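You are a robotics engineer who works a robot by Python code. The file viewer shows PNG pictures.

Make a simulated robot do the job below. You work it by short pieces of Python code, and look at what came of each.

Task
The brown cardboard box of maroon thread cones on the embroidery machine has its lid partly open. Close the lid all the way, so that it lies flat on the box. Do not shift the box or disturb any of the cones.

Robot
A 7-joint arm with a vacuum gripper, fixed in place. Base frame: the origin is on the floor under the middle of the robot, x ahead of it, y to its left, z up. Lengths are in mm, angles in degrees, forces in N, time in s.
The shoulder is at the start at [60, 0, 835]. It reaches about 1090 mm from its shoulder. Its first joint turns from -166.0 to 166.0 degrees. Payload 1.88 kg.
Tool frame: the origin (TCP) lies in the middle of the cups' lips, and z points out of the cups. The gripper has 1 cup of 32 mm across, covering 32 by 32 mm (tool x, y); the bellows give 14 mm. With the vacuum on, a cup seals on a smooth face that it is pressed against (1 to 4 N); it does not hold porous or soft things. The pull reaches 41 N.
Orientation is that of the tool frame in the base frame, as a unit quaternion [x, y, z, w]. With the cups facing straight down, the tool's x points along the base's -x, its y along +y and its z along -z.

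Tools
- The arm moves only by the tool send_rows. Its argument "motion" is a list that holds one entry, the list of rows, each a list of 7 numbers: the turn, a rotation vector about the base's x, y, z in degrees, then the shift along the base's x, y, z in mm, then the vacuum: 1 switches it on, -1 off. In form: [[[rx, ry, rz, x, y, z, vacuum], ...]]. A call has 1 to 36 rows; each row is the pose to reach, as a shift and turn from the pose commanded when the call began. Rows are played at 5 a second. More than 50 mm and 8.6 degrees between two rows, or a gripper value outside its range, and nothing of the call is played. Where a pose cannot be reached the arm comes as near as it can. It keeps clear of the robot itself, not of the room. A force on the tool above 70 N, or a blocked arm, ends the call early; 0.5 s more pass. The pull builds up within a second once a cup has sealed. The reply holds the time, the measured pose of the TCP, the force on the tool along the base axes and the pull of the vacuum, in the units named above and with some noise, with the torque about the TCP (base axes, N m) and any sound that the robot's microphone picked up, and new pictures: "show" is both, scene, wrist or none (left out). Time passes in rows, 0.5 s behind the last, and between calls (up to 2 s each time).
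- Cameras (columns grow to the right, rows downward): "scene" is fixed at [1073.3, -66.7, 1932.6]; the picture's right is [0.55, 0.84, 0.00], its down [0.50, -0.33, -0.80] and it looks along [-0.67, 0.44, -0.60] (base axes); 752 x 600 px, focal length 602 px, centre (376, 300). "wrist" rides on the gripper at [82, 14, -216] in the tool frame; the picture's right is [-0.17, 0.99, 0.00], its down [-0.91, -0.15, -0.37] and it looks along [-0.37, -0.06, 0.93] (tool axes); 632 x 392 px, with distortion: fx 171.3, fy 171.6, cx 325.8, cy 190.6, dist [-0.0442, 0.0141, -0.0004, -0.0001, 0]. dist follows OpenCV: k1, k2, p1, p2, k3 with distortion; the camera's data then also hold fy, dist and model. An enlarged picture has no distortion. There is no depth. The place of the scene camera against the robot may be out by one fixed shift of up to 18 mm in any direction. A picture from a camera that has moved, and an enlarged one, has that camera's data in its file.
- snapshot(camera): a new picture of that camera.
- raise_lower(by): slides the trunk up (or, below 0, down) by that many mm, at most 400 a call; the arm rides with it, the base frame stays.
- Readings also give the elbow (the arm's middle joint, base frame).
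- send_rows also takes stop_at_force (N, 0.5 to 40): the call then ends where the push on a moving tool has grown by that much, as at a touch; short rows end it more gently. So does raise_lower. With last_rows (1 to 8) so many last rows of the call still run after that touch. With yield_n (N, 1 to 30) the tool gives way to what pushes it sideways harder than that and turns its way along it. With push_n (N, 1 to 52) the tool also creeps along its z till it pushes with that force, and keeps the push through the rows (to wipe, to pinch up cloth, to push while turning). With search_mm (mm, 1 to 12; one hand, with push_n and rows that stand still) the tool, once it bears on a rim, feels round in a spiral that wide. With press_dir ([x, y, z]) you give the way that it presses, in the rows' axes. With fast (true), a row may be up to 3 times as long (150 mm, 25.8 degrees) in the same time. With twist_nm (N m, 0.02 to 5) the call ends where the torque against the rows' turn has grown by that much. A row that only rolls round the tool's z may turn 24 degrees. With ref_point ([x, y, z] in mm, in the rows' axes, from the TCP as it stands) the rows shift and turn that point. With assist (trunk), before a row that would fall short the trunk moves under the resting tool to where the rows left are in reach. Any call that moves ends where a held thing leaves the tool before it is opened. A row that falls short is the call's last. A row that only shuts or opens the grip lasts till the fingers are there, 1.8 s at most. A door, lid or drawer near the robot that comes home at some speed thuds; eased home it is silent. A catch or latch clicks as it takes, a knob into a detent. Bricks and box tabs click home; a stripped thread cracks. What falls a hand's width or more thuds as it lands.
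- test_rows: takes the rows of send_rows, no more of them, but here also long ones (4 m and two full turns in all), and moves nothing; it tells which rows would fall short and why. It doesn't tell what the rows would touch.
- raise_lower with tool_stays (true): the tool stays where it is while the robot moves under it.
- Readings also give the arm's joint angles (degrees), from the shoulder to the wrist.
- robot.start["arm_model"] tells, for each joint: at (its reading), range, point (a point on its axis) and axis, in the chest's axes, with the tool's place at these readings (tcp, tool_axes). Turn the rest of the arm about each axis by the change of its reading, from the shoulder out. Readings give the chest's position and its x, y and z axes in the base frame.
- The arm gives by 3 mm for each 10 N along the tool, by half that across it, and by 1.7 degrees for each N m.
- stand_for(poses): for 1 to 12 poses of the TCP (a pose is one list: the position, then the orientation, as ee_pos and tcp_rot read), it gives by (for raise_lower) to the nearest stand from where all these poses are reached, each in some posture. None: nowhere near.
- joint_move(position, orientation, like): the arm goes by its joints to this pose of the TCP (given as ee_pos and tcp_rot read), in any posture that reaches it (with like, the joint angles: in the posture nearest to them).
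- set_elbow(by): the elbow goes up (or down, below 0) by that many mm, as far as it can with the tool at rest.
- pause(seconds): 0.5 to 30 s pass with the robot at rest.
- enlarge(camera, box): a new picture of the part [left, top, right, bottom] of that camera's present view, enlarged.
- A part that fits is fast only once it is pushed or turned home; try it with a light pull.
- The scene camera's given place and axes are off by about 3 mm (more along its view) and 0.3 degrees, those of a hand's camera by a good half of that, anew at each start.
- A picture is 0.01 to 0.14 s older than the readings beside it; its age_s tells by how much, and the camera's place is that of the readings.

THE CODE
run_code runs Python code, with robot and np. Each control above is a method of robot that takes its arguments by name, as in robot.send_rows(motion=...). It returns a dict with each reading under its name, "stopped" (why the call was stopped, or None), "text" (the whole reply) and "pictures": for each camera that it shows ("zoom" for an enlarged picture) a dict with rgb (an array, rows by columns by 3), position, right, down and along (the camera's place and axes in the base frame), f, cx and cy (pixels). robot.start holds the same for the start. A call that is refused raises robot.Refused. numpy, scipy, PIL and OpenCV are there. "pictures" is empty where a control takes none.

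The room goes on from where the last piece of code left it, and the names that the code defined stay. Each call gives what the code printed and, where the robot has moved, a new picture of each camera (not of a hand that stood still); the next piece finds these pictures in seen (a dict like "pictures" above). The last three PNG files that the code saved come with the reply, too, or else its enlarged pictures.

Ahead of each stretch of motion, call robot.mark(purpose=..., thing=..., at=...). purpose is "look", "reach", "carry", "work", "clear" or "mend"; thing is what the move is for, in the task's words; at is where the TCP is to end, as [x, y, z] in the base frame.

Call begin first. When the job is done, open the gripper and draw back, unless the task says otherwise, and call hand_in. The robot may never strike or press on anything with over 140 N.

Request:
begin()

```text
The code runs in /workdir/runs/start0.
time: 0.0
ee_pos: [516.2, -13.3, 1115.6]
tcp_rot: [0.0, 1.0, 0.0, 0.0]
wrist_force: [-0.6, -0.1, 0.4]
wrist_torque: [0.0, 0.01, -0.02]
pull: 0.1
joint angles: [1.6, 18.9, -9.9, 53.6, -71.6, 161.1, -73.2]
elbow: [193.7, -3.3, 1211.9]
trunk travel left (down, up): [-278.0, 312.0]
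chest position: [0.3, 0.9, 833.4]
chest axes: [[1.0, 0.0, -0.0004], [0.0, 1.0, -0.0003], [0.0004, 0.0003, 1.0]]
at 0 s; pictures: scene, wrist
```

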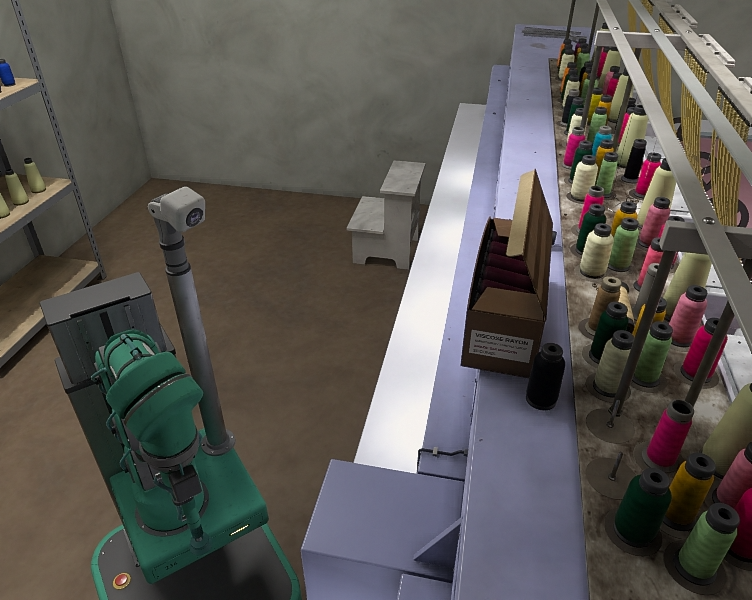

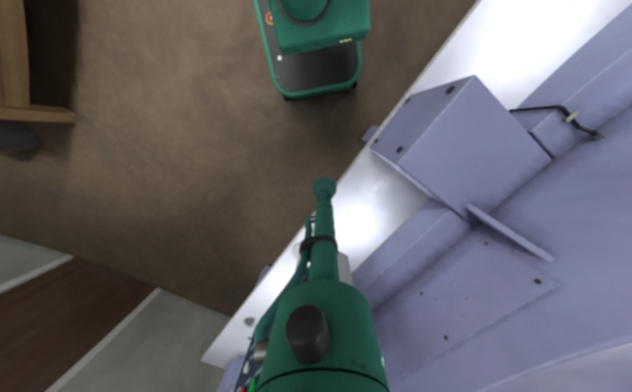

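```python
import json
print({k:v for k,v in robot.start.items() if k not in('pictures','text')})
for k,p in robot.start['pictures'].items(): print(k,{a:b for a,b in p.items() if a!='rgb'})
from PIL import Image
z=robot.enlarge(camera='scene',box=[420,150,620,420])
print(z['text']); zp=z['pictures']['zoom']; print({a:b for a,b in zp.items() if a!='rgb'}, zp['rgb'].shape)
```

```text
{'stopped': None, 'time': 0.0, 'ee_pos': [516.2, -13.3, 1115.6], 'tcp_rot': [0.0, 1.0, 0.0, 0.0], 'wrist_force': [-0.6, -0.1, 0.4], 'wrist_torque': [0.0, 0.01, -0.02], 'pull': 0.1, 'joint angles': [1.6, 18.9, -9.9, 53.6, -71.6, 161.1, -73.2], 'elbow': [193.7, -3.3, 1211.9], 'trunk travel left (down, up)': [-278.0, 312.0], 'chest position': [0.3, 0.9, 833.4], 'chest axes': [[1.0, 0.0, -0.0004], [0.0, 1.0, -0.0003], [0.0004, 0.0003, 1.0]], 'arm_model': {'at': [1.62, 18.94, -9.91, 53.6, -71.59, 161.12, -73.21], 'range': [[-164.0, 164.0], [-84.0, 118.0], [-26.0, 95.0], [2.0, 147.0], [-164.0, 164.0], [-164.0, 164.0], [-172.0, 172.0]], 'point': [[59.7, -0.2, -172.4], [59.6, -0.3, 0.6], [123.9, -2.2, 188.2], [193.9, -4.2, 377.8], [284.4, -6.8, 469.2], [515.2, -13.4, 588.9], [515.3, -13.3, 518.9]], 'axis': [[0.0004, 0.0003, -1.0], [0.0283, 0.9996, 0.0004], [0.0283, 0.9996, 0.0004], [0.0283, 0.9996, 0.0004], [0.8875, -0.0253, 0.4601], [0.8295, 0.2503, -0.4993], [0.0009, 0.0006, -1.0]], 'slides': [False, False, False, False, False, False, False], 'tcp': [515.5, -13.2, 282.9], 'tool_axes': [[-1.0, 0.0002, -0.0009], [0.0002, 1.0, 0.0006], [0.0009, 0.0006, -1.0]]}}
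scene {'position': array([1073.3,  -66.7, 1932.6]), 'right': array([0.5477, 0.8367, 0.    ]), 'down': array([ 0.499 , -0.3266, -0.8027]), 'along': array([-0.6716,  0.4396, -0.5964]), 'f': 602.1, 'cx': 376.0, 'cy': 300.0, 'age_s': 0.072}
wrist {'position': array([4.3370e+02, 9.0000e-01, 1.3316e+03]), 'right': array([1.655e-01, 9.862e-01, 3.000e-04]), 'down': array([ 0.9143, -0.1536,  0.3747]), 'along': array([ 0.3696, -0.0618, -0.9272]), 'f': 171.3, 'cx': 325.8, 'cy': 190.6, 'fy': 171.6, 'dist': array([-0.0442,  0.0141, -0.0004, -0.0001,  0.    ]), 'model': 'radial', 'age_s': 0.018}
2.22 times; it has an f, cx and cy of its own
{'position': array([1073.3,  -66.7, 1932.6]), 'right': array([0.5477, 0.8367, 0.    ]), 'down': array([ 0.499 , -0.3266, -0.8027]), 'along': array([-0.6716,  0.4396, -0.5964]), 'f': 1338.0, 'cx': 56.0, 'cy': 333.3, 'age_s': 0.072} (600, 752, 3)
at 0 s; pictures: 002_zoom.png
```

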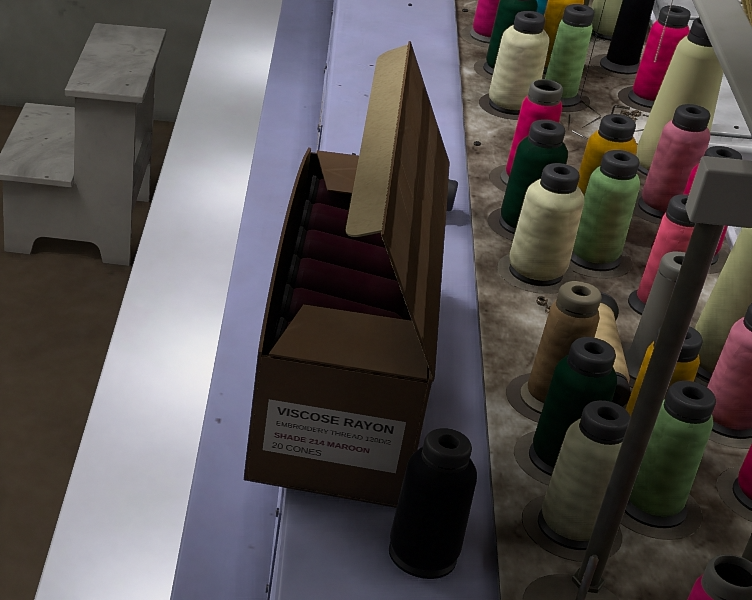

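```python
import cv2
def zoom(cam,box,name,gamma=0.6):
    z=robot.enlarge(camera=cam,box=box)['pictures']['zoom']
    im=(255*(z['rgb']/255.)**gamma).astype(np.uint8)
    Image.fromarray(im).save(name)
    print(name,z['f'],z['cx'],z['cy'],im.shape)
    return z
z1=zoom('scene',[450,275,575,385],'z1.png')
z2=zoom('scene',[455,160,580,270],'z2.png')
z3=zoom('scene',[455,220,580,330],'z3.png')
```

```text
z1.png 3284.3 -368.5 136.4 (600, 752, 3)
z2.png 3284.3 -395.8 763.6 (600, 752, 3)
z3.png 3284.3 -395.8 436.4 (600, 752, 3)
at 0 s; pictures: z1.png, z2.png, z3.png
```

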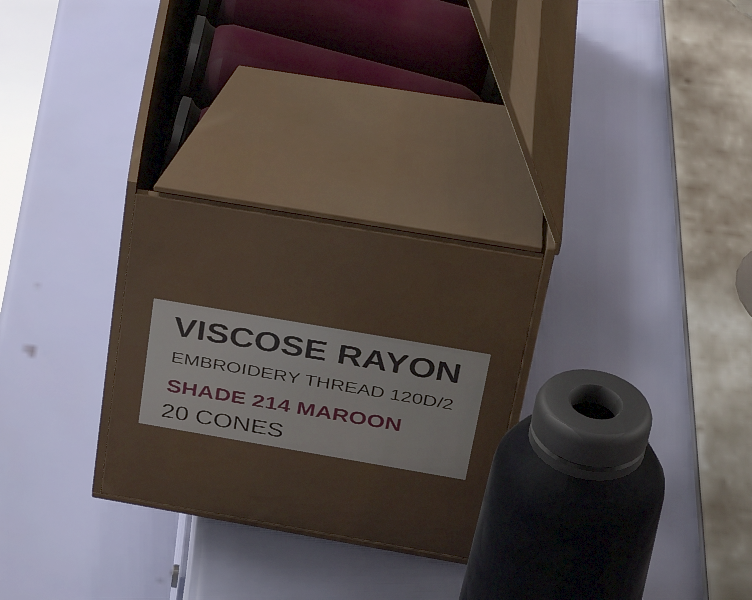

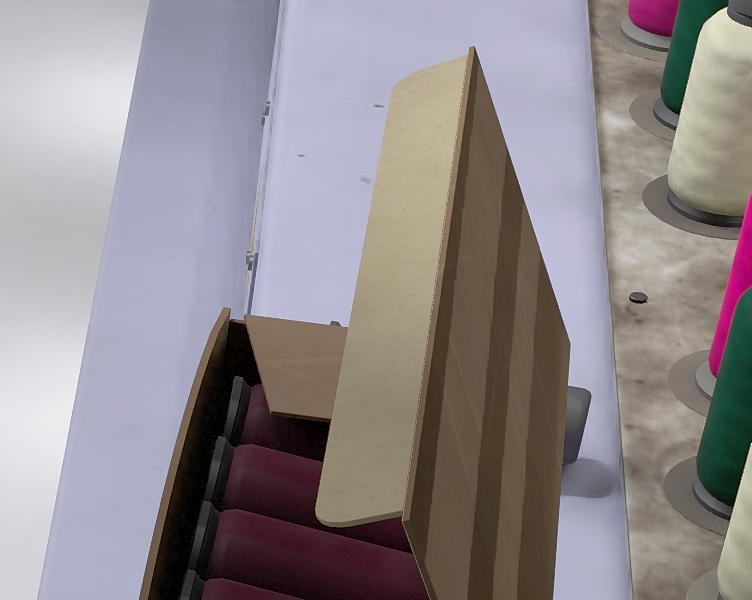

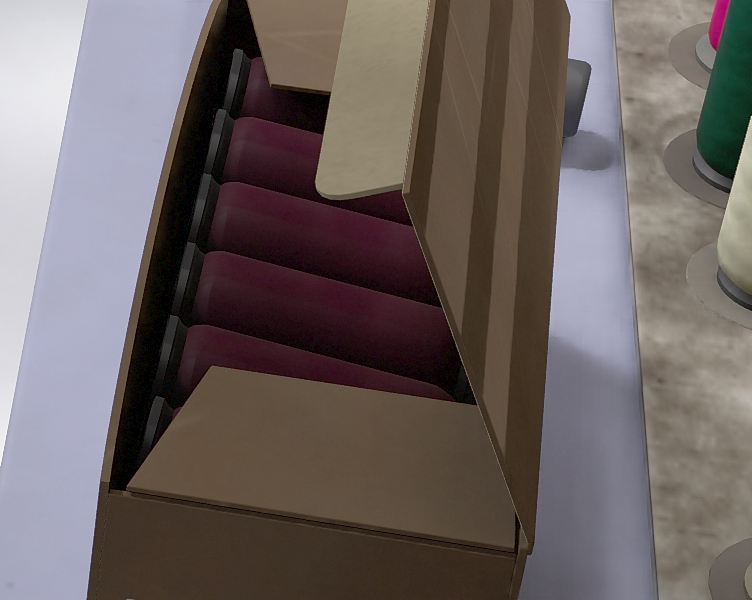

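```python
def ray(p,u,v):
    if 'dist' in p and p.get('dist') is not None:
        K=np.array([[p['f'],0,p['cx']],[0,p.get('fy',p['f']),p['cy']],[0,0,1]])
        x,y=cv2.undistortPointsIter(np.array([[[u,v]]],float),K,np.array(p['dist']),None,None,(3,100,1e-9))[0,0]
    else:
        x=(u-p['cx'])/p['f'];y=(v-p['cy'])/p['f']
    d=x*np.array(p['right'])+y*np.array(p['down'])+np.array(p['along'])
    return np.array(p['position'],float),d/np.linalg.norm(d)
def atz(p,u,v,z):
    o,d=ray(p,u,v);return o+d*(z-o[2])/d[2]
def tri(*obs):
    A=np.zeros((3,3));b=np.zeros(3);rs=[ray(*o) for o in obs]
    for o,d in rs:
        M=np.eye(3)-np.outer(d,d);A+=M;b+=M@o
    X=np.linalg.solve(A,b)
    return X,[float(np.linalg.norm(np.cross(X-o,d))) for o,d in rs]
def proj(p,X):
    X=np.atleast_2d(X)-p['position'];c=np.stack([X@p['right'],X@p['down'],X@p['along']],1)
    if 'dist' in p and p.get('dist') is not None:
        K=np.array([[p['f'],0,p['cx']],[0,p.get('fy',p['f']),p['cy']],[0,0,1]])
        return cv2.projectPoints(c,np.zeros(3),np.zeros(3),K,np.array(p['dist']))[0][:,0]
    return np.stack([p['cx']+p['f']*c[:,0]/c[:,2],p['cy']+p['f']*c[:,1]/c[:,2]],1)
np.set_printoptions(precision=2,suppress=True)
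for zz in (1100,1200,1300):
    A=atz(z1,127,190,zz);B=atz(z1,555,255,zz);C=atz(z2,226,308,zz);D=atz(z2,570,345,zz)
    print(zz,A,B,C,D,np.linalg.norm(A-B),np.linalg.norm(C-D),np.linalg.norm(A-C),np.linalg.norm(B-D))
w1=zoom('wrist',[350,50,632,275],'w1.png',0.9)
w2=zoom('wrist',[380,190,632,392],'w2.png',0.9)
s4=zoom('scene',[290,400,540,600],'s4.png',0.9)
```

```text
1100 [ 279.87  698.97 1100.  ] [ 408.2   816.08 1100.  ] [ -20.35 1037.57 1100.  ] [ 105.81 1158.83 1100.  ] 173.73012845019832 174.98995621124396 452.5279194891137 457.0791498300916
1200 [ 375.17  607.01 1200.  ] [ 488.08  710.05 1200.  ] [ 111.01  904.94 1200.  ] [ 222.01 1011.64 1200.  ] 152.86415097599726 153.9726662507294 398.1767401125686 402.18134177939595
1300 [ 470.46  515.05 1300.  ] [ 567.96  604.02 1300.  ] [ 242.36  772.31 1300.  ] [ 338.21  864.45 1300.  ] 131.9981735017962 132.95537629021482 343.8255607360236 347.2835337287003
w1.png 287.0 39.8 243.1 (389, 632, 3)
w2.png 319.0 -19.3 0.9 (389, 632, 3)
s4.png 1806.4 259.0 -300.0 (600, 752, 3)
at 0 s; pictures: w1.png, w2.png, s4.png
```

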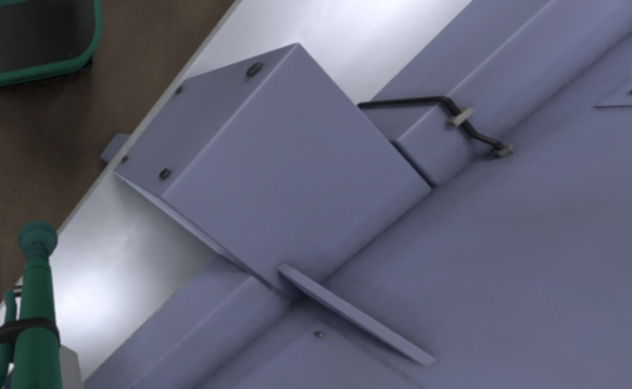

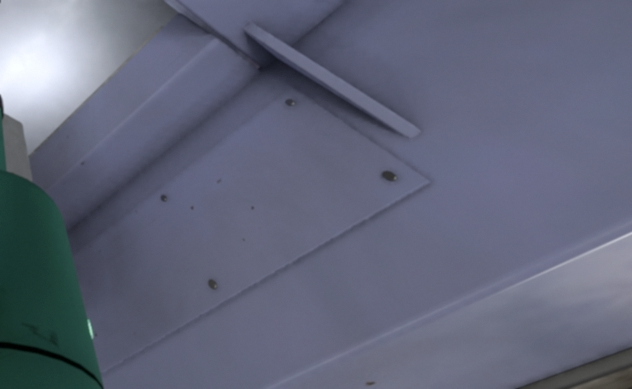

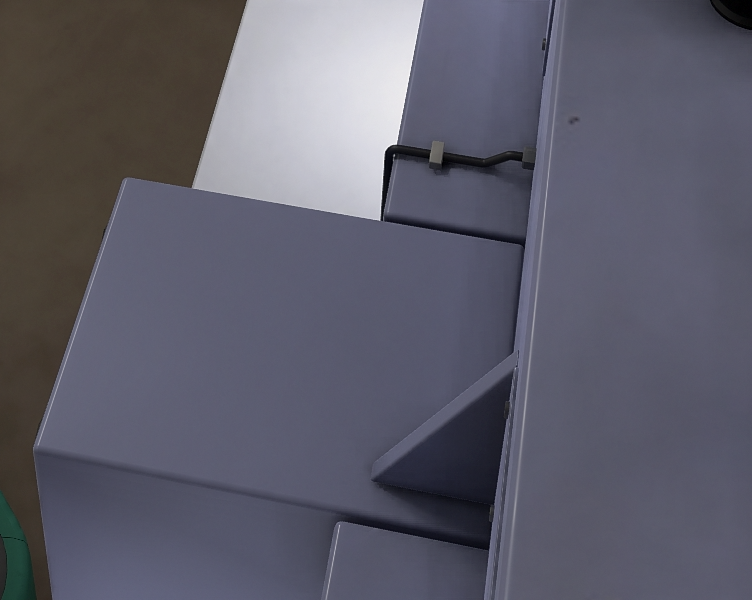

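```python
for a,b in [((298,43),(125,178)),((161,196),(34,449)),((432,187),(523,244)),((280,268),(373,475)),((460,117),(436,155))]:
    print(tri((w1,*a),(s4,*b)))
def plane(p,a,b):
    o,d1=ray(p,*a);_,d2=ray(p,*b);n=np.cross(d1,d2);return o,n/np.linalg.norm(n)
def onplane(p,u,v,pl):
    o,d=ray(p,u,v);return o+d*((pl[0]-o)@pl[1])/(d@pl[1])
pl=plane(s4,(557,50),(505,600))
for q in [(632,231),(480,296),(275,385)]: print(onplane(w2,*q,pl))
S=robot.start['pictures']['scene']
pl=plane(S,(574,380),(585,600))
for q in [(632,345),(525,389)]: print(onplane(w2,*q,pl))
print(proj(S,robot.start['ee_pos']))
s5=zoom('scene',[140,460,265,560],'s5.png',0.8)
s6=zoom('scene',[480,0,752,420],'s6.png',0.8)
```

```text
(array([398.57, 271.08, 989.86]), [1.7474674561895156, 1.747467456189462])
(array([533.49, 134.16, 990.14]), [1.9473953179116368, 1.9473953179116068])
(array([576.78, 454.75, 987.86]), [1.0835255611906547, 1.0835255611907306])
(array([653.3 , 282.6 , 997.17]), [0.983115478923988, 0.9831154789238842])
(array([497.67, 446.95, 996.99]), [1.1564125247421864, 1.156412524742093])
[ 690.03  346.09 1208.53]
[ 749.2   287.57 1207.47]
[ 862.07  175.9  1206.04]
[ 831.74  420.63 1208.83]
[ 883.2   366.25 1211.65]
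[[198.79 545.21]]
s5.png 3612.7 1417.0 -960.0 (600, 752, 3)
s6.png 860.2 214.9 428.6 (600, 752, 3)
at 0 s; pictures: s5.png, s6.png
```

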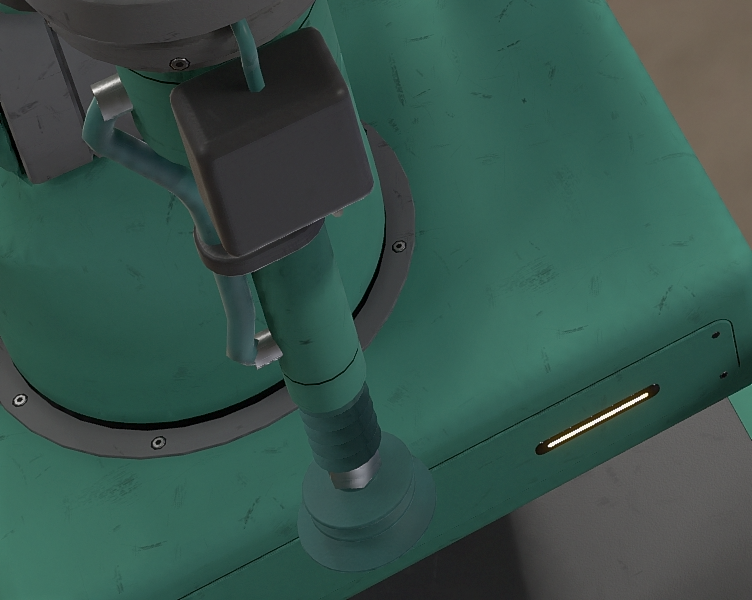

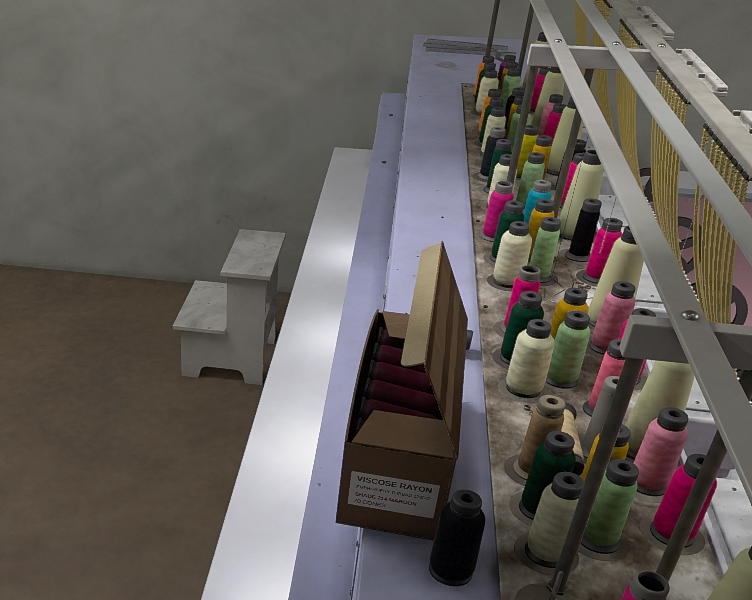

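```python
from scipy.optimize import least_squares
from scipy.spatial.transform import Rotation as R
def model(p,z0=1208):
    x,y,yaw,L,W,H,th,Ll,fl,fa=p
    e=np.array([-np.sin(np.radians(yaw)),np.cos(np.radians(yaw)),0]) # along, away
    n=np.array([np.cos(np.radians(yaw)),np.sin(np.radians(yaw)),0]) # front->hinge
    Z=np.array([0,0,1.]);O=np.array([x,y,z0])
    t=np.radians(th);ld=-n*np.cos(t)+Z*np.sin(t)
    t2=np.radians(th-fa);fd=-n*np.cos(t2)+Z*np.sin(t2)
    A=O+H*Z;B=A+W*n
    return dict(O=O,A=A,B=B,C=A+L*e,D=B+L*e,E=B+Ll*ld,F=B+Ll*ld+L*e,G=B+Ll*ld+fl*fd,e=e,n=n)
obs=[('O',z1,92,496),('A',z1,127,187),('B',z1,558,250),('C',z2,224,308),('D',z2,570,345),('E',z2,404,518),('F',z2,473,47)]
def res(p):
    m=model(p);r=[]
    for k,c,u,v in obs: r+=list(proj(c,m[k])[0]-[u,v])
    a,b=proj(z2,np.array([m['G'],m['G']+300*m['e']]));d=(b-a)/np.linalg.norm(b-a)
    for q in [(317,505),(391,95)]:
        w=np.array(q)-a;r.append(d[0]*w[1]-d[1]*w[0])
    r.append((p[9]-90)*1)
    return r
s=least_squares(res,[500,480,42,330,125,130,60,125,35,90]);print(s.x,np.array(s.fun));m=model(s.x);print(m)
print(proj(z2,m['G']))
```

```text
[501.26 485.19  41.62 322.37 125.86 127.16  65.33 125.81  26.75  90.  ] [-0.05 -0.01  0.47 -4.26  0.21  1.49  0.53 -1.75 -1.17  4.73  0.71  3.01
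 -1.06 -3.53  0.3  -0.37  0.  ]
{'O': array([ 501.26,  485.19, 1208.  ]), 'A': array([ 501.26,  485.19, 1335.16]), 'B': array([ 595.36,  568.78, 1335.16]), 'C': array([ 287.17,  726.2 , 1335.16]), 'D': array([ 381.26,  809.79, 1335.16]), 'E': array([ 556.09,  533.9 , 1449.48]), 'F': array([ 342.  ,  774.91, 1449.48]), 'G': array([ 537.92,  517.75, 1438.31]), 'e': array([-0.66,  0.75,  0.  ]), 'n': array([0.75, 0.66, 0.  ])}
[[309.81 542.77]]
at 0 s; pictures: none, as the robot has not moved
```

```python
Z=np.array([0,0,1.])
def ori(phi,psi):
    f,s_=np.radians([phi,psi])
    z=np.array([np.sin(f)*np.cos(s_),np.sin(f)*np.sin(s_),-np.cos(f)]);y=np.array([-np.sin(s_),np.cos(s_),0])
    return R.from_matrix(np.stack([np.cross(y,z),y,z],1))
e,n=m['e'],m['n']
for ee in (110,160):
  Hh=m['B']+ee*e
  for name,P in [('top',Hh-35*n+150*Z),('start',Hh-25*n+115*Z),('end',Hh-72*n+5*Z)]:
    psi=np.degrees(np.arctan2(P[1],P[0]-60))
    out=[]
    for phi in (15,20,25,30,35,40,45,50,55):
        r=robot.stand_for(poses=[list(P)+list(ori(phi,psi).as_quat())])
        out.append((phi,r.get('by')))
    print(ee,name,P,round(psi),out)
print(r)
f1=zoom('scene',[495,165,555,200],'f1.png')
f2=zoom('scene',[495,230,555,270],'f2.png')
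```

```text
110 top [ 496.14  627.77 1485.16] 55 [(15, None), (20, None), (25, None), (30, None), (35, None), (40, None), (45, None), (50, None), (55, 300.0)]
110 start [ 503.61  634.41 1450.16] 55 [(15, None), (20, None), (25, None), (30, None), (35, None), (40, None), (45, None), (50, 300.0), (55, 300.0)]
110 end [ 468.48  603.2  1340.16] 56 [(15, None), (20, None), (25, None), (30, 300.0), (35, 300.0), (40, 300.0), (45, 300.0), (50, 300.0), (55, 300.0)]
160 top [ 462.93  665.15 1485.16] 59 [(15, None), (20, None), (25, None), (30, None), (35, None), (40, None), (45, None), (50, None), (55, 300.0)]
160 start [ 470.41  671.79 1450.16] 59 [(15, None), (20, None), (25, None), (30, None), (35, None), (40, None), (45, None), (50, None), (55, 300.0)]
160 end [ 435.27  640.58 1340.16] 60 [(15, None), (20, None), (25, None), (30, None), (35, 300.0), (40, 300.0), (45, 300.0), (50, 300.0), (55, 300.0)]
{'stopped': None, 'text': 'by: 300.0', 'by': 300.0, 'pictures': {}}
f1.png 7546.6 -1491.5 1772.7 (600, 752, 3)
f2.png 7546.6 -1491.5 926.7 (600, 752, 3)
at 0 s; pictures: scene, wrist, f1.png, f2.png
```

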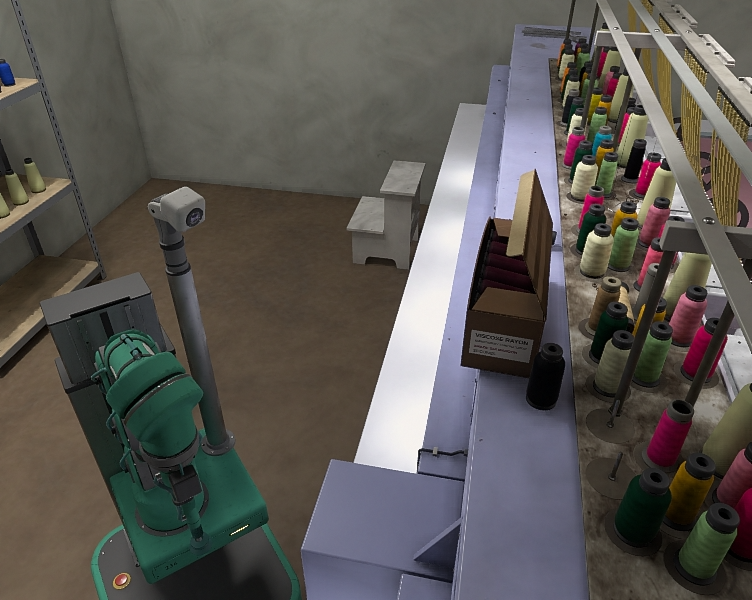

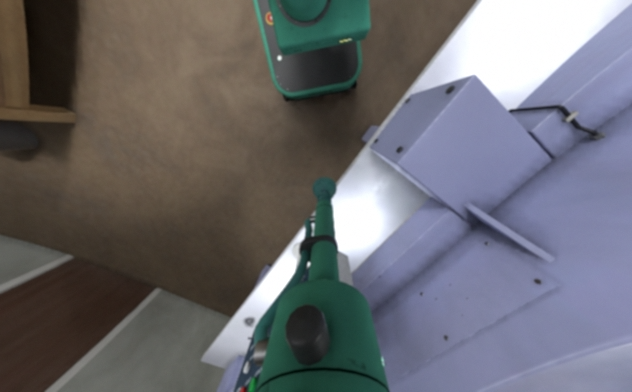

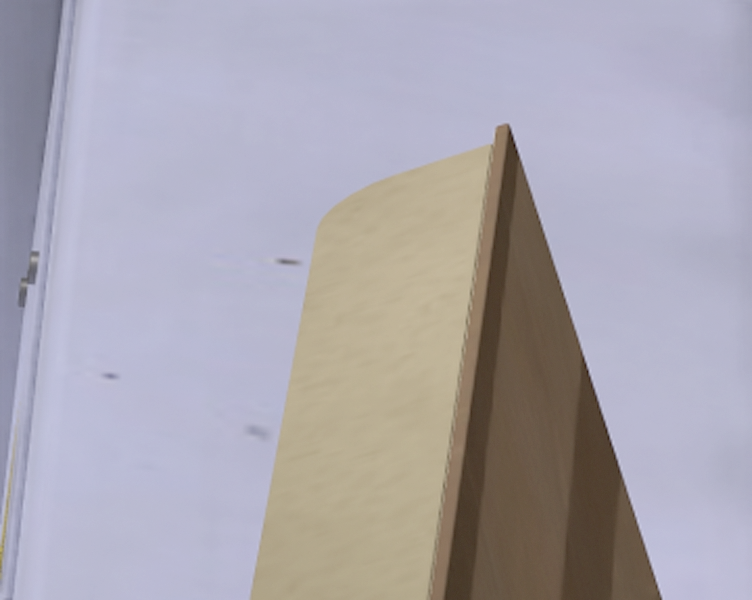

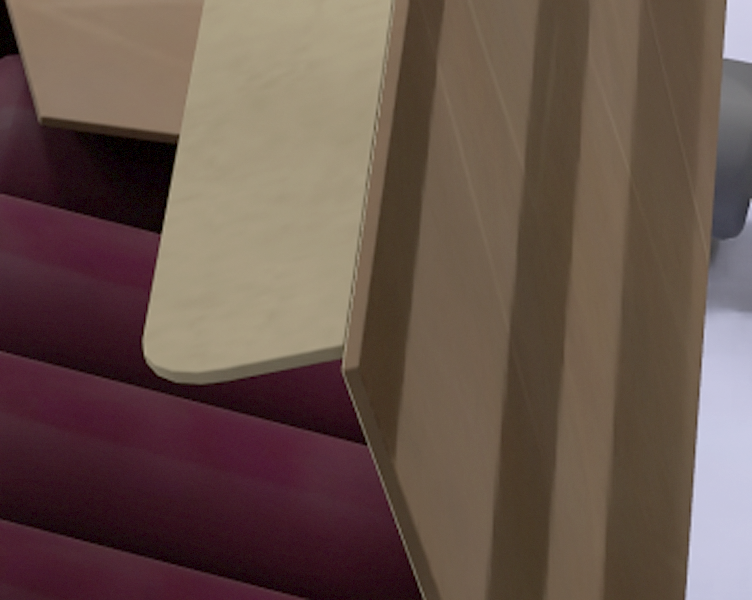

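```python
for c,a,b,ee in [(f2,(342,345),(210,371),4),(f1,(492,145),(410,169),318)]:
    pl=(m['B']+ee*e,e);P=onplane(c,*a,pl);Q=onplane(c,*b,pl);d=Q-P
    print(P,Q,np.degrees(np.arctan2(d[2],-d@n)))
am=robot.start['arm_model']
def fk(q,chest):
    T=np.eye(4);pts=[]
    for i in range(7):
        p=np.array(am['point'][i]);a=np.array(am['axis'][i]);a/=np.linalg.norm(a)
        pts.append(T[:3,:3]@p+T[:3,3]+chest)
        Rm=R.from_rotvec(a*np.radians(q[i]-am['at'][i])).as_matrix();M=np.eye(4);M[:3,:3]=Rm;M[:3,3]=p-Rm@p;T=T@M
    return T[:3,:3]@np.array(am['tcp'])+T[:3,3]+chest,T[:3,:3]@np.array(am['tool_axes']).T,np.array(pts)
P=np.array(am['point']);print([np.linalg.norm(P[i+1]-P[i]) for i in range(6)],np.linalg.norm(P[5]-P[3]))
sh=np.array([60,0.6,834+310])
for ee in (80,110,160):
  Hh=m['B']+ee*e
  for name,P in [('top',Hh-40*n+140*Z),('start',Hh-30*n+110*Z),('end',Hh-72*n+5*Z)]:
    psi=np.degrees(np.arctan2(P[1],P[0]-60))
    print(ee,name,[(phi,round(np.linalg.norm(P-306*ori(phi,psi).as_matrix()[:,2]-sh))) for phi in (25,30,35,40,45,50,55,60)])
```

```text
[ 552.62  536.16 1450.24] [ 541.57  526.35 1444.11] -22.522878201059743
[ 344.22  771.04 1446.83] [ 335.65  763.42 1441.53] -24.816619070520588
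[np.float64(173.00005780345856), np.float64(198.32261595693015), np.float64(202.11917276695948), np.float64(128.65057325950784), np.float64(260.0774692279207), np.float64(70.00014285699709)] 384.5536893594964
80 top [(25, 871), (30, 845), (35, 819), (40, 793), (45, 766), (50, 740), (55, 713), (60, 687)]
80 start [(25, 858), (30, 832), (35, 806), (40, 779), (45, 752), (50, 726), (55, 699), (60, 673)]
80 end [(25, 758), (30, 732), (35, 705), (40, 679), (45, 652), (50, 626), (55, 600), (60, 574)]
110 top [(25, 876), (30, 850), (35, 824), (40, 798), (45, 771), (50, 744), (55, 718), (60, 692)]
110 start [(25, 862), (30, 836), (35, 810), (40, 784), (45, 757), (50, 730), (55, 704), (60, 678)]
110 end [(25, 763), (30, 737), (35, 711), (40, 684), (45, 657), (50, 631), (55, 605), (60, 580)]
160 top [(25, 885), (30, 860), (35, 834), (40, 807), (45, 780), (50, 754), (55, 727), (60, 701)]
160 start [(25, 872), (30, 846), (35, 820), (40, 793), (45, 767), (50, 740), (55, 714), (60, 688)]
160 end [(25, 774), (30, 748), (35, 721), (40, 695), (45, 668), (50, 642), (55, 616), (60, 591)]
at 0 s; pictures: none, as the robot has not moved
```

```python
robot.mark(purpose='reach',thing='lid of the brown cardboard box',at=[516,-13,1416])
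r=robot.raise_lower(by=300);print(r['text'])
cur_p=np.array(r['ee_pos']);cur_R=R.from_quat(r['tcp_rot'])
def rows_for(poses,p0,R0,vac=-1):
    return [[*np.degrees((Rr*R0.inv()).as_rotvec()).tolist(),*(np.array(P)-p0).tolist(),vac] for P,Rr in poses]
def steps(poses,p0,R0):
    ps=[(p0,R0)]+poses
    return max(np.linalg.norm(a[0]-b[0]) for a,b in zip(ps,ps[1:])),max(np.degrees((a[1]*b[1].inv()).magnitude()) for a,b in zip(ps,ps[1:]))
Hh=m['B']+150*e
Ppre=Hh-115*n+150*Z
a0=np.arctan2(cur_p[1],cur_p[0]-60);a1=np.arctan2(Ppre[1],Ppre[0]-60)
r0=np.hypot(cur_p[1],cur_p[0]-60);r1=np.hypot(Ppre[1],Ppre[0]-60)
poses=[];N=24
for i in range(1,N+1):
    t=i/N;t=t*t*(3-2*t)
    a=a0+(a1-a0)*t;rr=r0+(r1-r0)*t
    poses.append((np.array([60+rr*np.cos(a),rr*np.sin(a),cur_p[2]+(Ppre[2]-cur_p[2])*t]),ori(55*t,56*t)))
print(Ppre,steps(poses,cur_p,cur_R))
rows=rows_for(poses,cur_p,cur_R)
print(robot.test_rows(motion=[rows])['text'])
```

```text
time: 3.8
ee_pos: [516.6, -12.7, 1415.7]
tcp_rot: [0.0, 1.0, 0.0, -0.001]
wrist_force: [-0.3, 0.0, -0.3]
wrist_torque: [-0.01, -0.02, -0.01]
pull: 0.1
joint angles: [1.7, 19.4, -10.8, 54.2, -71.3, 160.8, -73.0]
elbow: [195.4, -4.8, 1513.0]
trunk travel left (down, up): [-578.0, 12.0]
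chest position: [0.1, 1.9, 1135.0]
chest axes: [[1.0, 0.0, -0.0004], [0.0, 1.0, -0.0003], [0.0004, 0.0003, 1.0]]
[ 409.76  604.55 1485.16] (np.float64(42.53214850727327), np.float64(4.894024483894603))
every row is in reach
at 4 s; pictures: scene, wrist
```

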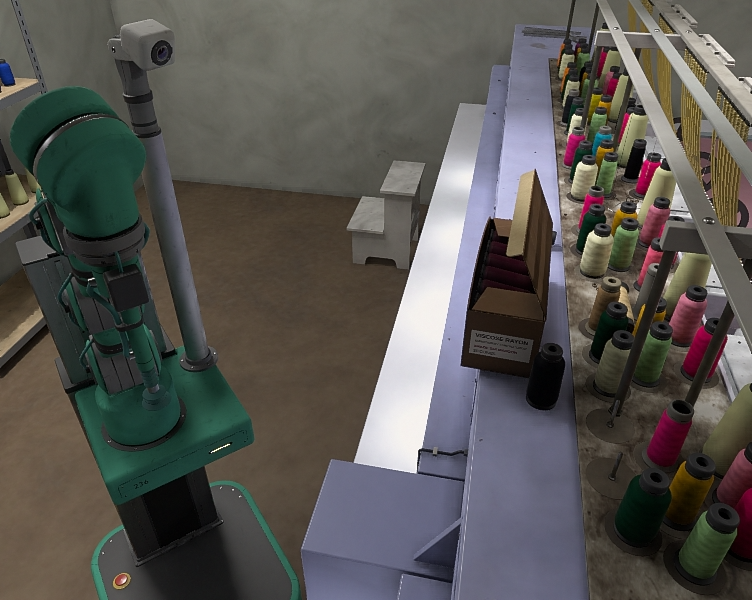

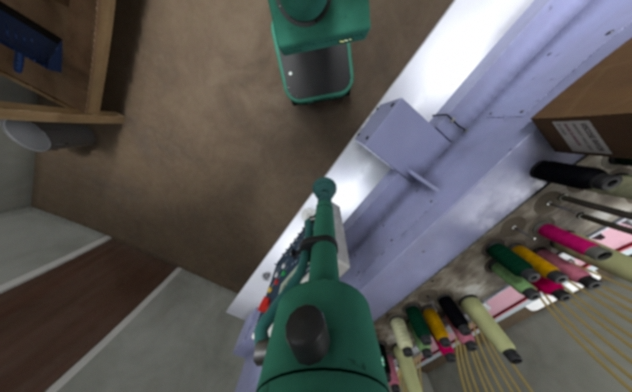

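```python
W1=seen['wrist'];chk=tri((W1,532,119),(z1,92,496));print(chk,proj(W1,m['O']))
c2=zoom('scene',[110,350,210,440],'c2.png',0.8);print(proj(c2,cur_p))
assert np.linalg.norm(chk[0]-m['O'])<22
robot.mark(purpose='reach',thing='lid of the brown cardboard box',at=Ppre.tolist())
r=robot.send_rows(motion=[rows]);print(r['text'])
cmd_p,cmd_R=poses[-1]
```

```text
(array([ 505.78,  480.18, 1211.98]), [1.62988280455044, 1.6298828045505345]) [[534.03 116.28]]
c2.png 4014.1 1816.0 -333.3 (600, 752, 3)
[[339.08 346.16]]
time: 9.7
ee_pos: [410.7, 604.6, 1485.7]
tcp_rot: [-0.416, 0.783, 0.216, 0.409]
wrist_force: [0.1, -1.0, -0.2]
wrist_torque: [-0.01, 0.0, -0.02]
pull: 0.0
joint angles: [-62.1, 7.2, -0.3, 68.1, -22.4, 58.6, -7.9]
elbow: [101.2, 79.1, 1525.5]
joints allow a turn about the tool's z of: [180.0, -160.0]
trunk travel left (down, up): [-578.0, 12.0]
chest position: [-1.0, 1.2, 1135.5]
chest axes: [[1.0, 0.0, 0.0], [0.0, 1.0, -0.001], [0.0, 0.001, 1.0]]
at 10 s; pictures: scene, wrist, c2.png
```

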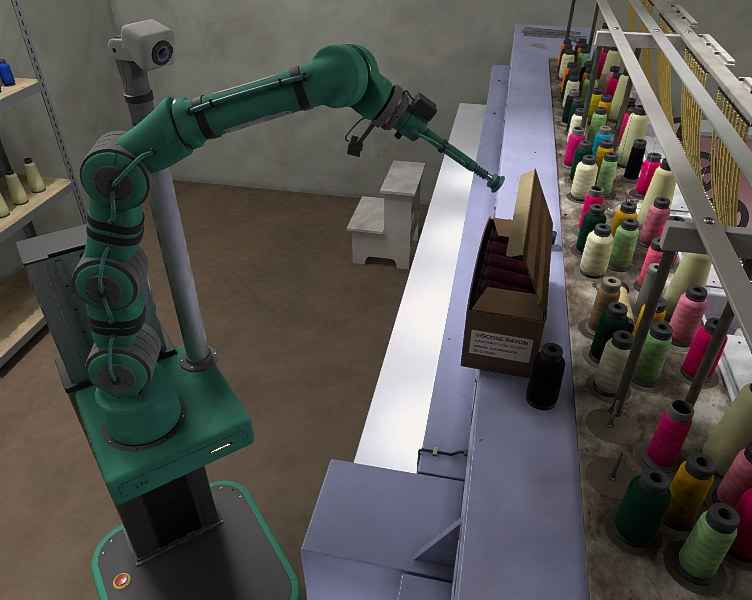

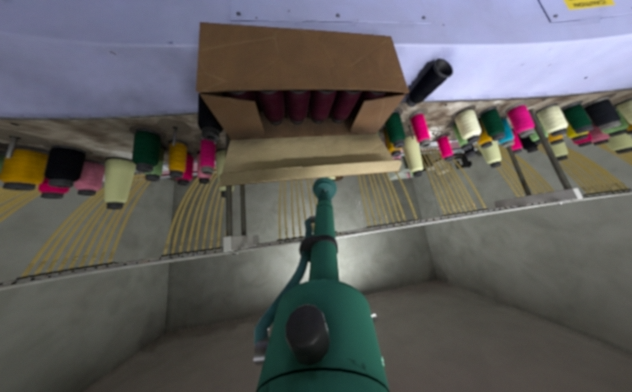

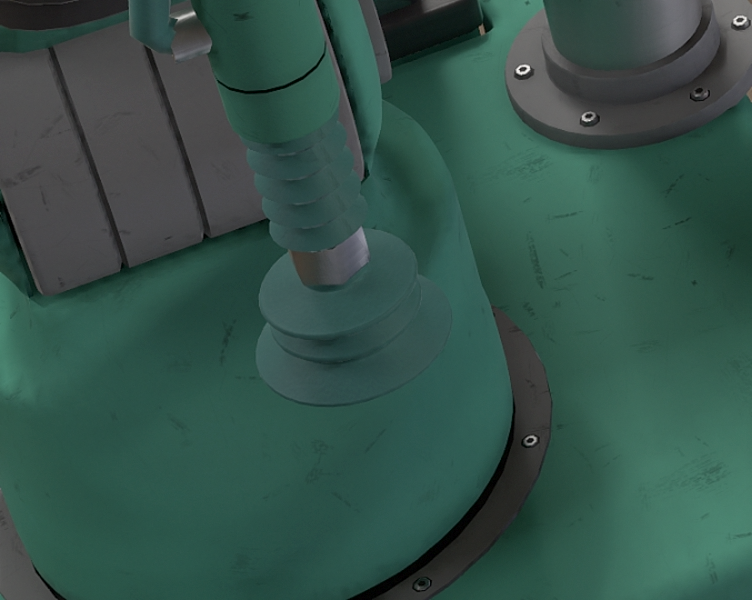

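```python
c3=zoom('scene',[440,130,565,230],'c3.png',0.8);print(proj(c3,r['ee_pos']));p3=np.array(r['ee_pos'])
w3=zoom('wrist',[170,10,460,200],'w3.png',0.7)
Image.open('w3.png').resize((1264,778),Image.BICUBIC).save('w3.png')
for k in 'OABCDEFG':print(k,2*proj(w3,m[k]))
```

```text
c3.png 3612.7 -383.0 1020.0 (600, 752, 3)
[[330.36 333.96]]
w3.png 340.3 337.8 369.9 (389, 632, 3)
O [[188.98  47.12]]
A [[179.12 327.18]]
B [[313.24 530.  ]]
C [[1031.42  338.9 ]]
D [[893.61 509.17]]
E [[270.74 715.27]]
F [[991.94 657.  ]]
G [[243.31 668.03]]
at 10 s; pictures: c3.png, w3.png
```

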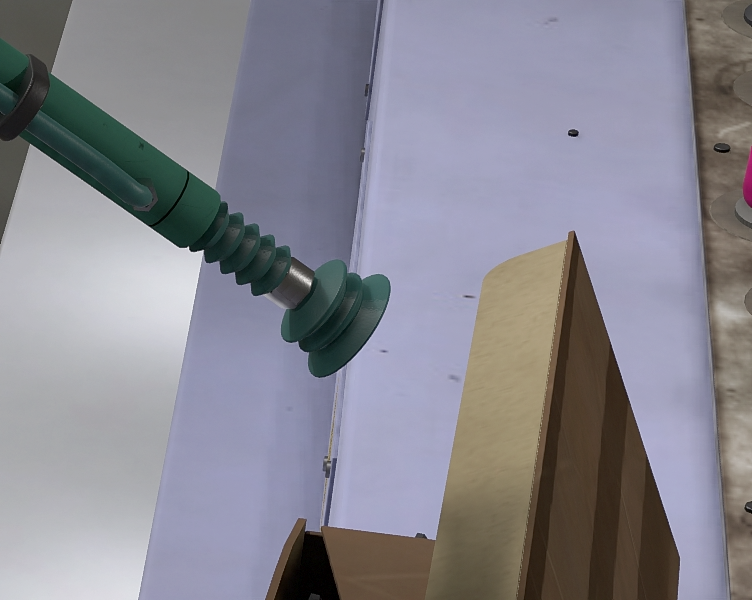

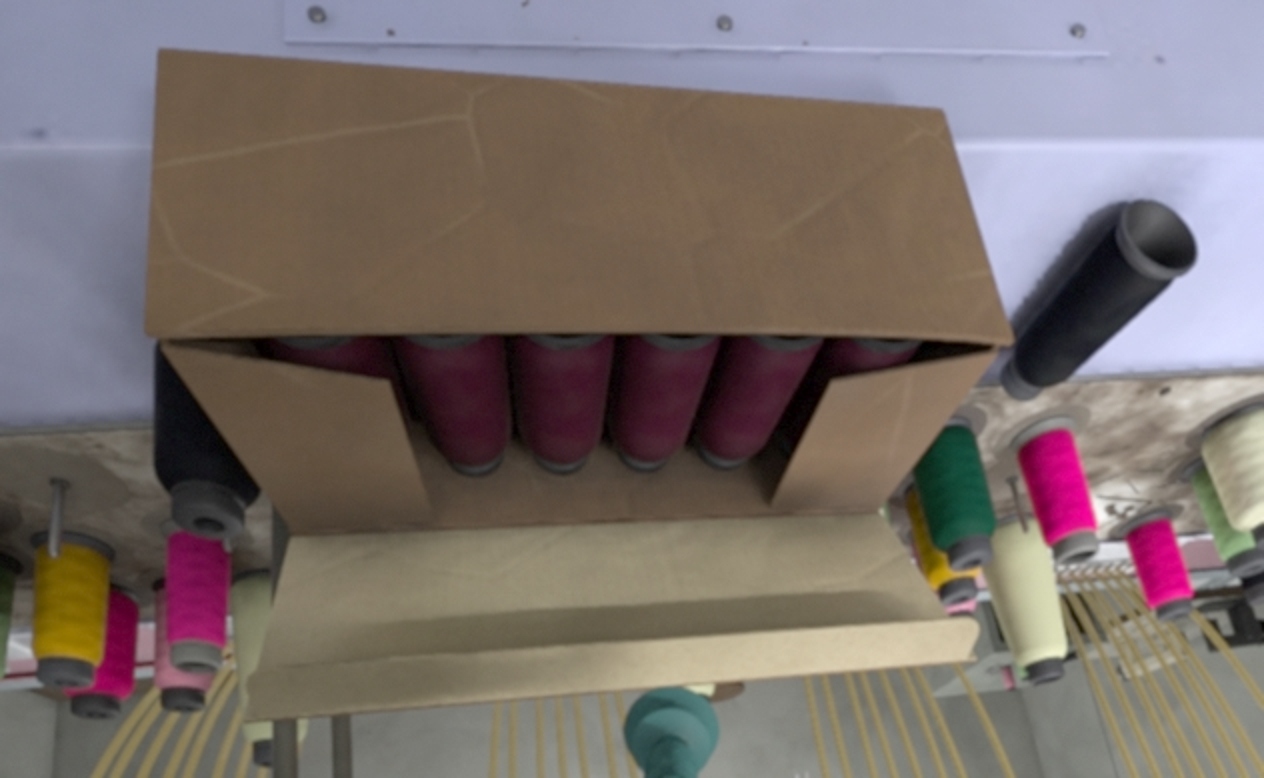

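```python
wobs=[('O',160,49),('A',145,334),('B',290,537),('C',1013,343),('D',882,513),('E',243,721),('F',975,660),('O2',943,110)]
cups=[(s5,np.array(robot.start['ee_pos']),(368,512)),(c2,cur_p,(354,338)),(c3,p3,(349,326))]
def adj(c,sh,rv):
    d=dict(c);Rr=R.from_rotvec(np.radians(rv));d['position']=c['position']+sh
    for k in('right','down','along'):d[k]=Rr.apply(np.array(c[k]))
    return d
def res2(p):
    mm=model(p[:10],p[10]);mm['O2']=mm['O']+p[3]*mm['e'];r=[]
    for k,c,u,v in obs: r+=list((proj(adj(c,p[11:14],p[14:17]),mm[k])[0]-[u,v])/3)
    for c,X,uv in cups: r+=list((proj(adj(c,p[11:14],p[14:17]),X)[0]-uv)/4)
    for k,u,v in wobs: r+=list((2*proj(adj(w3,p[17:20],p[20:23]),mm[k])[0]-[u,v])/3)
    r+=list((2*proj(adj(w3,p[17:20],p[20:23]),p3)[0]-[672,732])/3)
    r+=[p[9]-89,p[8]-27]+list(p[11:14]/10)+list(p[14:17]/0.3)+list(p[17:20]/2)+list(p[20:23]/0.2)
    return r
s2=least_squares(res2,list(s.x)+[1208]+[0]*12);print(s2.x,np.array(s2.fun));M=model(s2.x[:10],s2.x[10]);print(M)
e,n=M['e'],M['n']
SC=lambda c:adj(c,s2.x[11:14],s2.x[14:17])
wa=adj(w3,s2.x[17:20],s2.x[20:23])
for q in[(140,148),(965,145)]:
    X=atz(wa,q[0]/2,q[1]/2,s2.x[10]);print('beam edge',(X-M['O'])@n,(X-M['O'])@e)
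```

```text
[ 504.2   475.83   41.67  319.04  124.19  126.04   65.34  123.47   27.
   89.   1213.11   -1.5    -1.21   -5.09   -0.04    0.18    0.08   -0.82
   -0.89   -0.57   -0.04    0.08   -0.03] [ 0.29  0.42  0.15 -1.59  0.04  0.03  0.34 -0.6  -0.32  1.28  0.07  1.19
 -0.37 -0.78 -0.1  -0.12  0.01  0.15 -0.22 -0.09 -0.46  0.15 -0.12 -0.34
  0.65 -0.57 -0.04 -0.19 -0.61 -0.04  0.08  0.31  0.17  0.47  0.39  0.22
  0.01 -0.2   0.    0.   -0.15 -0.12 -0.51 -0.14  0.62  0.28 -0.41 -0.44
 -0.28 -0.18  0.39 -0.14]
{'O': array([ 504.2 ,  475.83, 1213.11]), 'A': array([ 504.2 ,  475.83, 1339.15]), 'B': array([ 596.97,  558.39, 1339.15]), 'C': array([ 292.09,  714.14, 1339.15]), 'D': array([ 384.86,  796.71, 1339.15]), 'E': array([ 558.48,  524.14, 1451.36]), 'F': array([ 346.37,  762.45, 1451.36]), 'G': array([ 540.01,  507.7 , 1440.52]), 'e': array([-0.66,  0.75,  0.  ]), 'n': array([0.75, 0.66, 0.  ])}
beam edge 35.14768407511967 -25.031324285345672
beam edge 13.325221091607384 337.68367478462096
at 10 s; pictures: none, as the robot has not moved
```

```python
Hh=M['B']+155*e
def arcpose(th,rc,phi,psi=56,off=2.0):
    t=np.radians(th);ld=-n*np.cos(t)+Z*np.sin(t);nl=n*np.sin(t)+Z*np.cos(t)
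    Rr=ori(phi,psi);z=Rr.as_matrix()[:,2];u=nl-(nl@z)*z;u/=np.linalg.norm(u)
    return Hh+rc*ld+off*nl+16*u,Rr
def sec(P):P=np.array(P)-Hh;return np.array([P@n,P@e,P[2]])
def arc(th):return arcpose(th,np.interp(th,[25,62],[88,108]),np.interp(th,[5,30,72],[35,42,56]))
print(sec(cmd_p),sec(arc(72)[0]))
from scipy.interpolate import CubicSpline
e0=sec(cmd_p)[1];e1=sec(arc(72)[0])[1]
K=np.array([cmd_p,Hh-62*n+145*Z+(e0+e1)/2*e,Hh-31*n+134*Z+e1*e,arc(72)[0]])
d=np.r_[0,np.cumsum(np.linalg.norm(np.diff(K,axis=0),axis=1))];cs=CubicSpline(d/d[-1],K)
app=[(cs(t*t*(3-2*t)),ori(55+t,56)) for t in np.arange(1,10)/9]
ths=np.arange(68,15,-4)
arcp=[arc(t) for t in ths];fin=[arc(t) for t in (12,8,4,0,-4)]
sh=np.array([59,1,1136])
for P,Rr in app+arcp+fin:print(sec(P),round(np.linalg.norm(P-306*Rr.as_matrix()[:,2]-sh)))
print(robot.test_rows(motion=[rows_for(app+arcp+fin,cmd_p,cmd_R)])['text'])
```

```text
[-109.15    3.94  146.01] [-22.02  -2.41 116.02]
[-106.59    4.01  145.75] 691
[-98.7    3.88 145.46] 695
[-85.32   3.04 145.6 ] 703
[-67.95   1.4  145.41] 713
[-50.03  -0.54 143.16] 722
[-35.44  -2.04 137.4 ] 726
[-26.49  -2.66 128.61] 726
[-22.79  -2.57 119.9 ] 722
[-22.02  -2.41 116.02] 719
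[-28.9   -1.95 113.46] 720
[-35.6   -1.54 110.38] 720
[-41.53  -1.18 105.87] 720
[-46.48  -0.85 100.06] 719
[-50.9   -0.54  93.97] 719
[-54.79  -0.26  87.66] 719
[-58.14   0.01  81.17] 720
[-60.95   0.27  74.54] 720
[-63.21   0.52  67.83] 722
[-64.94   0.77  61.08] 723
[-66.17   1.01  54.35] 724
[-67.39   1.26  47.91] 725
[-69.66   1.52  42.04] 725
[-71.55   1.79  36.01] 726
[-73.03   2.09  29.85] 727
[-74.12   2.43  23.58] 728
[-74.84   2.82  17.31] 728
[-75.3    3.24  11.18] 724
[-75.37   3.76   5.03] 720
every row is in reach
at 10 s; pictures: scene, wrist
```

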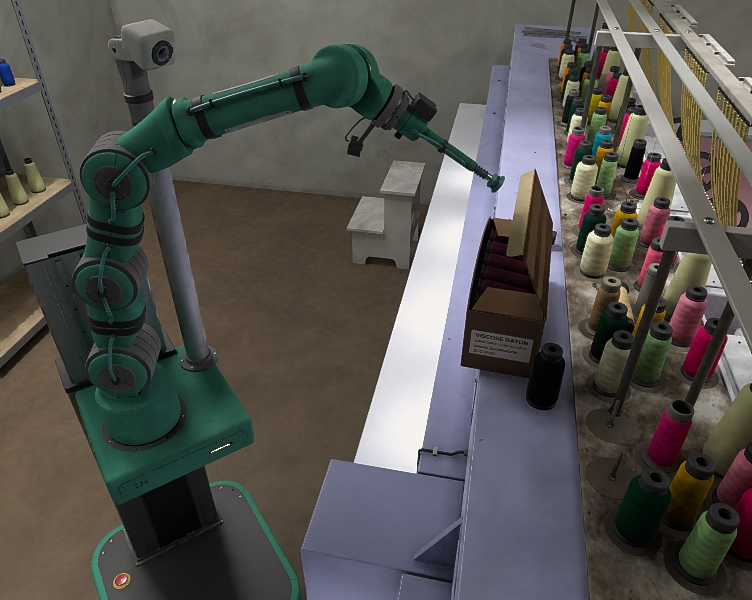

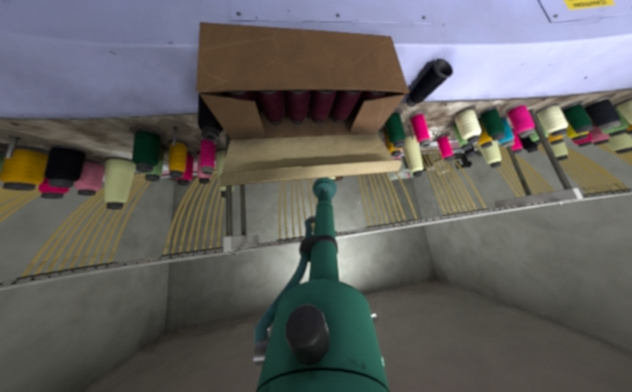

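```python
robot.mark(purpose='reach',thing='lid of the brown cardboard box',at=app[-1][0].tolist())
r=robot.send_rows(motion=[rows_for(app,cmd_p,cmd_R)]);print(r['text']);cmd_p,cmd_R=app[-1]
assert r['stopped'] is None and np.linalg.norm(np.array(r['ee_pos'])-cmd_p)<4 and np.linalg.norm(r['wrist_force'])<3
robot.mark(purpose='work',thing='lid of the brown cardboard box',at=arcp[-1][0].tolist())
r=robot.send_rows(motion=[rows_for(arcp,cmd_p,cmd_R)],stop_at_force=4);print(r['text'],sec(r['ee_pos']))
if r['stopped'] is None: cmd_p,cmd_R=arcp[-1]
a1=zoom('scene',[430,190,600,390],'a1.png');a2=zoom('wrist',[150,40,500,260],'a2.png',0.7)
```

```text
time: 11.7
ee_pos: [477.8, 659.2, 1454.0]
tcp_rot: [-0.415, 0.78, 0.219, 0.414]
wrist_force: [0.3, -0.4, 0.1]
wrist_torque: [-0.02, 0.01, 0.03]
pull: 0.1
joint angles: [-58.3, 18.6, -0.3, 58.0, -17.5, 55.9, -11.9]
elbow: [148.2, 141.6, 1497.6]
joints allow a turn about the tool's z of: [180.0, -160.0]
trunk travel left (down, up): [-578.0, 12.0]
chest position: [-0.8, 1.5, 1135.5]
chest axes: [[1.0, 0.0, -0.0002], [0.0, 1.0, -0.0012], [0.0002, 0.0012, 1.0]]
time: 16.1
ee_pos: [438.4, 627.8, 1375.8]
tcp_rot: [-0.443, 0.834, 0.156, 0.289]
wrist_force: [0.4, 0.6, 1.0]
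wrist_torque: [-0.01, 0.01, 0.0]
pull: 0.1
joint angles: [-59.8, 21.5, -1.4, 56.6, -23.9, 76.6, -17.4]
elbow: [150.0, 153.5, 1490.3]
joints allow a turn about the tool's z of: [190.0, -150.0]
trunk travel left (down, up): [-578.0, 12.0]
chest position: [-0.9, 1.5, 1135.5]
chest axes: [[1.0, 0.0, -0.0001], [0.0, 1.0, -0.0012], [0.0001, 0.0012, 1.0]] [-72.3    2.27  36.65]
a1.png 1806.4 -41.0 330.0 (600, 752, 3)
a2.png 293.8 317.2 266.1 (389, 632, 3)
at 16 s; pictures: scene, wrist, a1.png, a2.png
```

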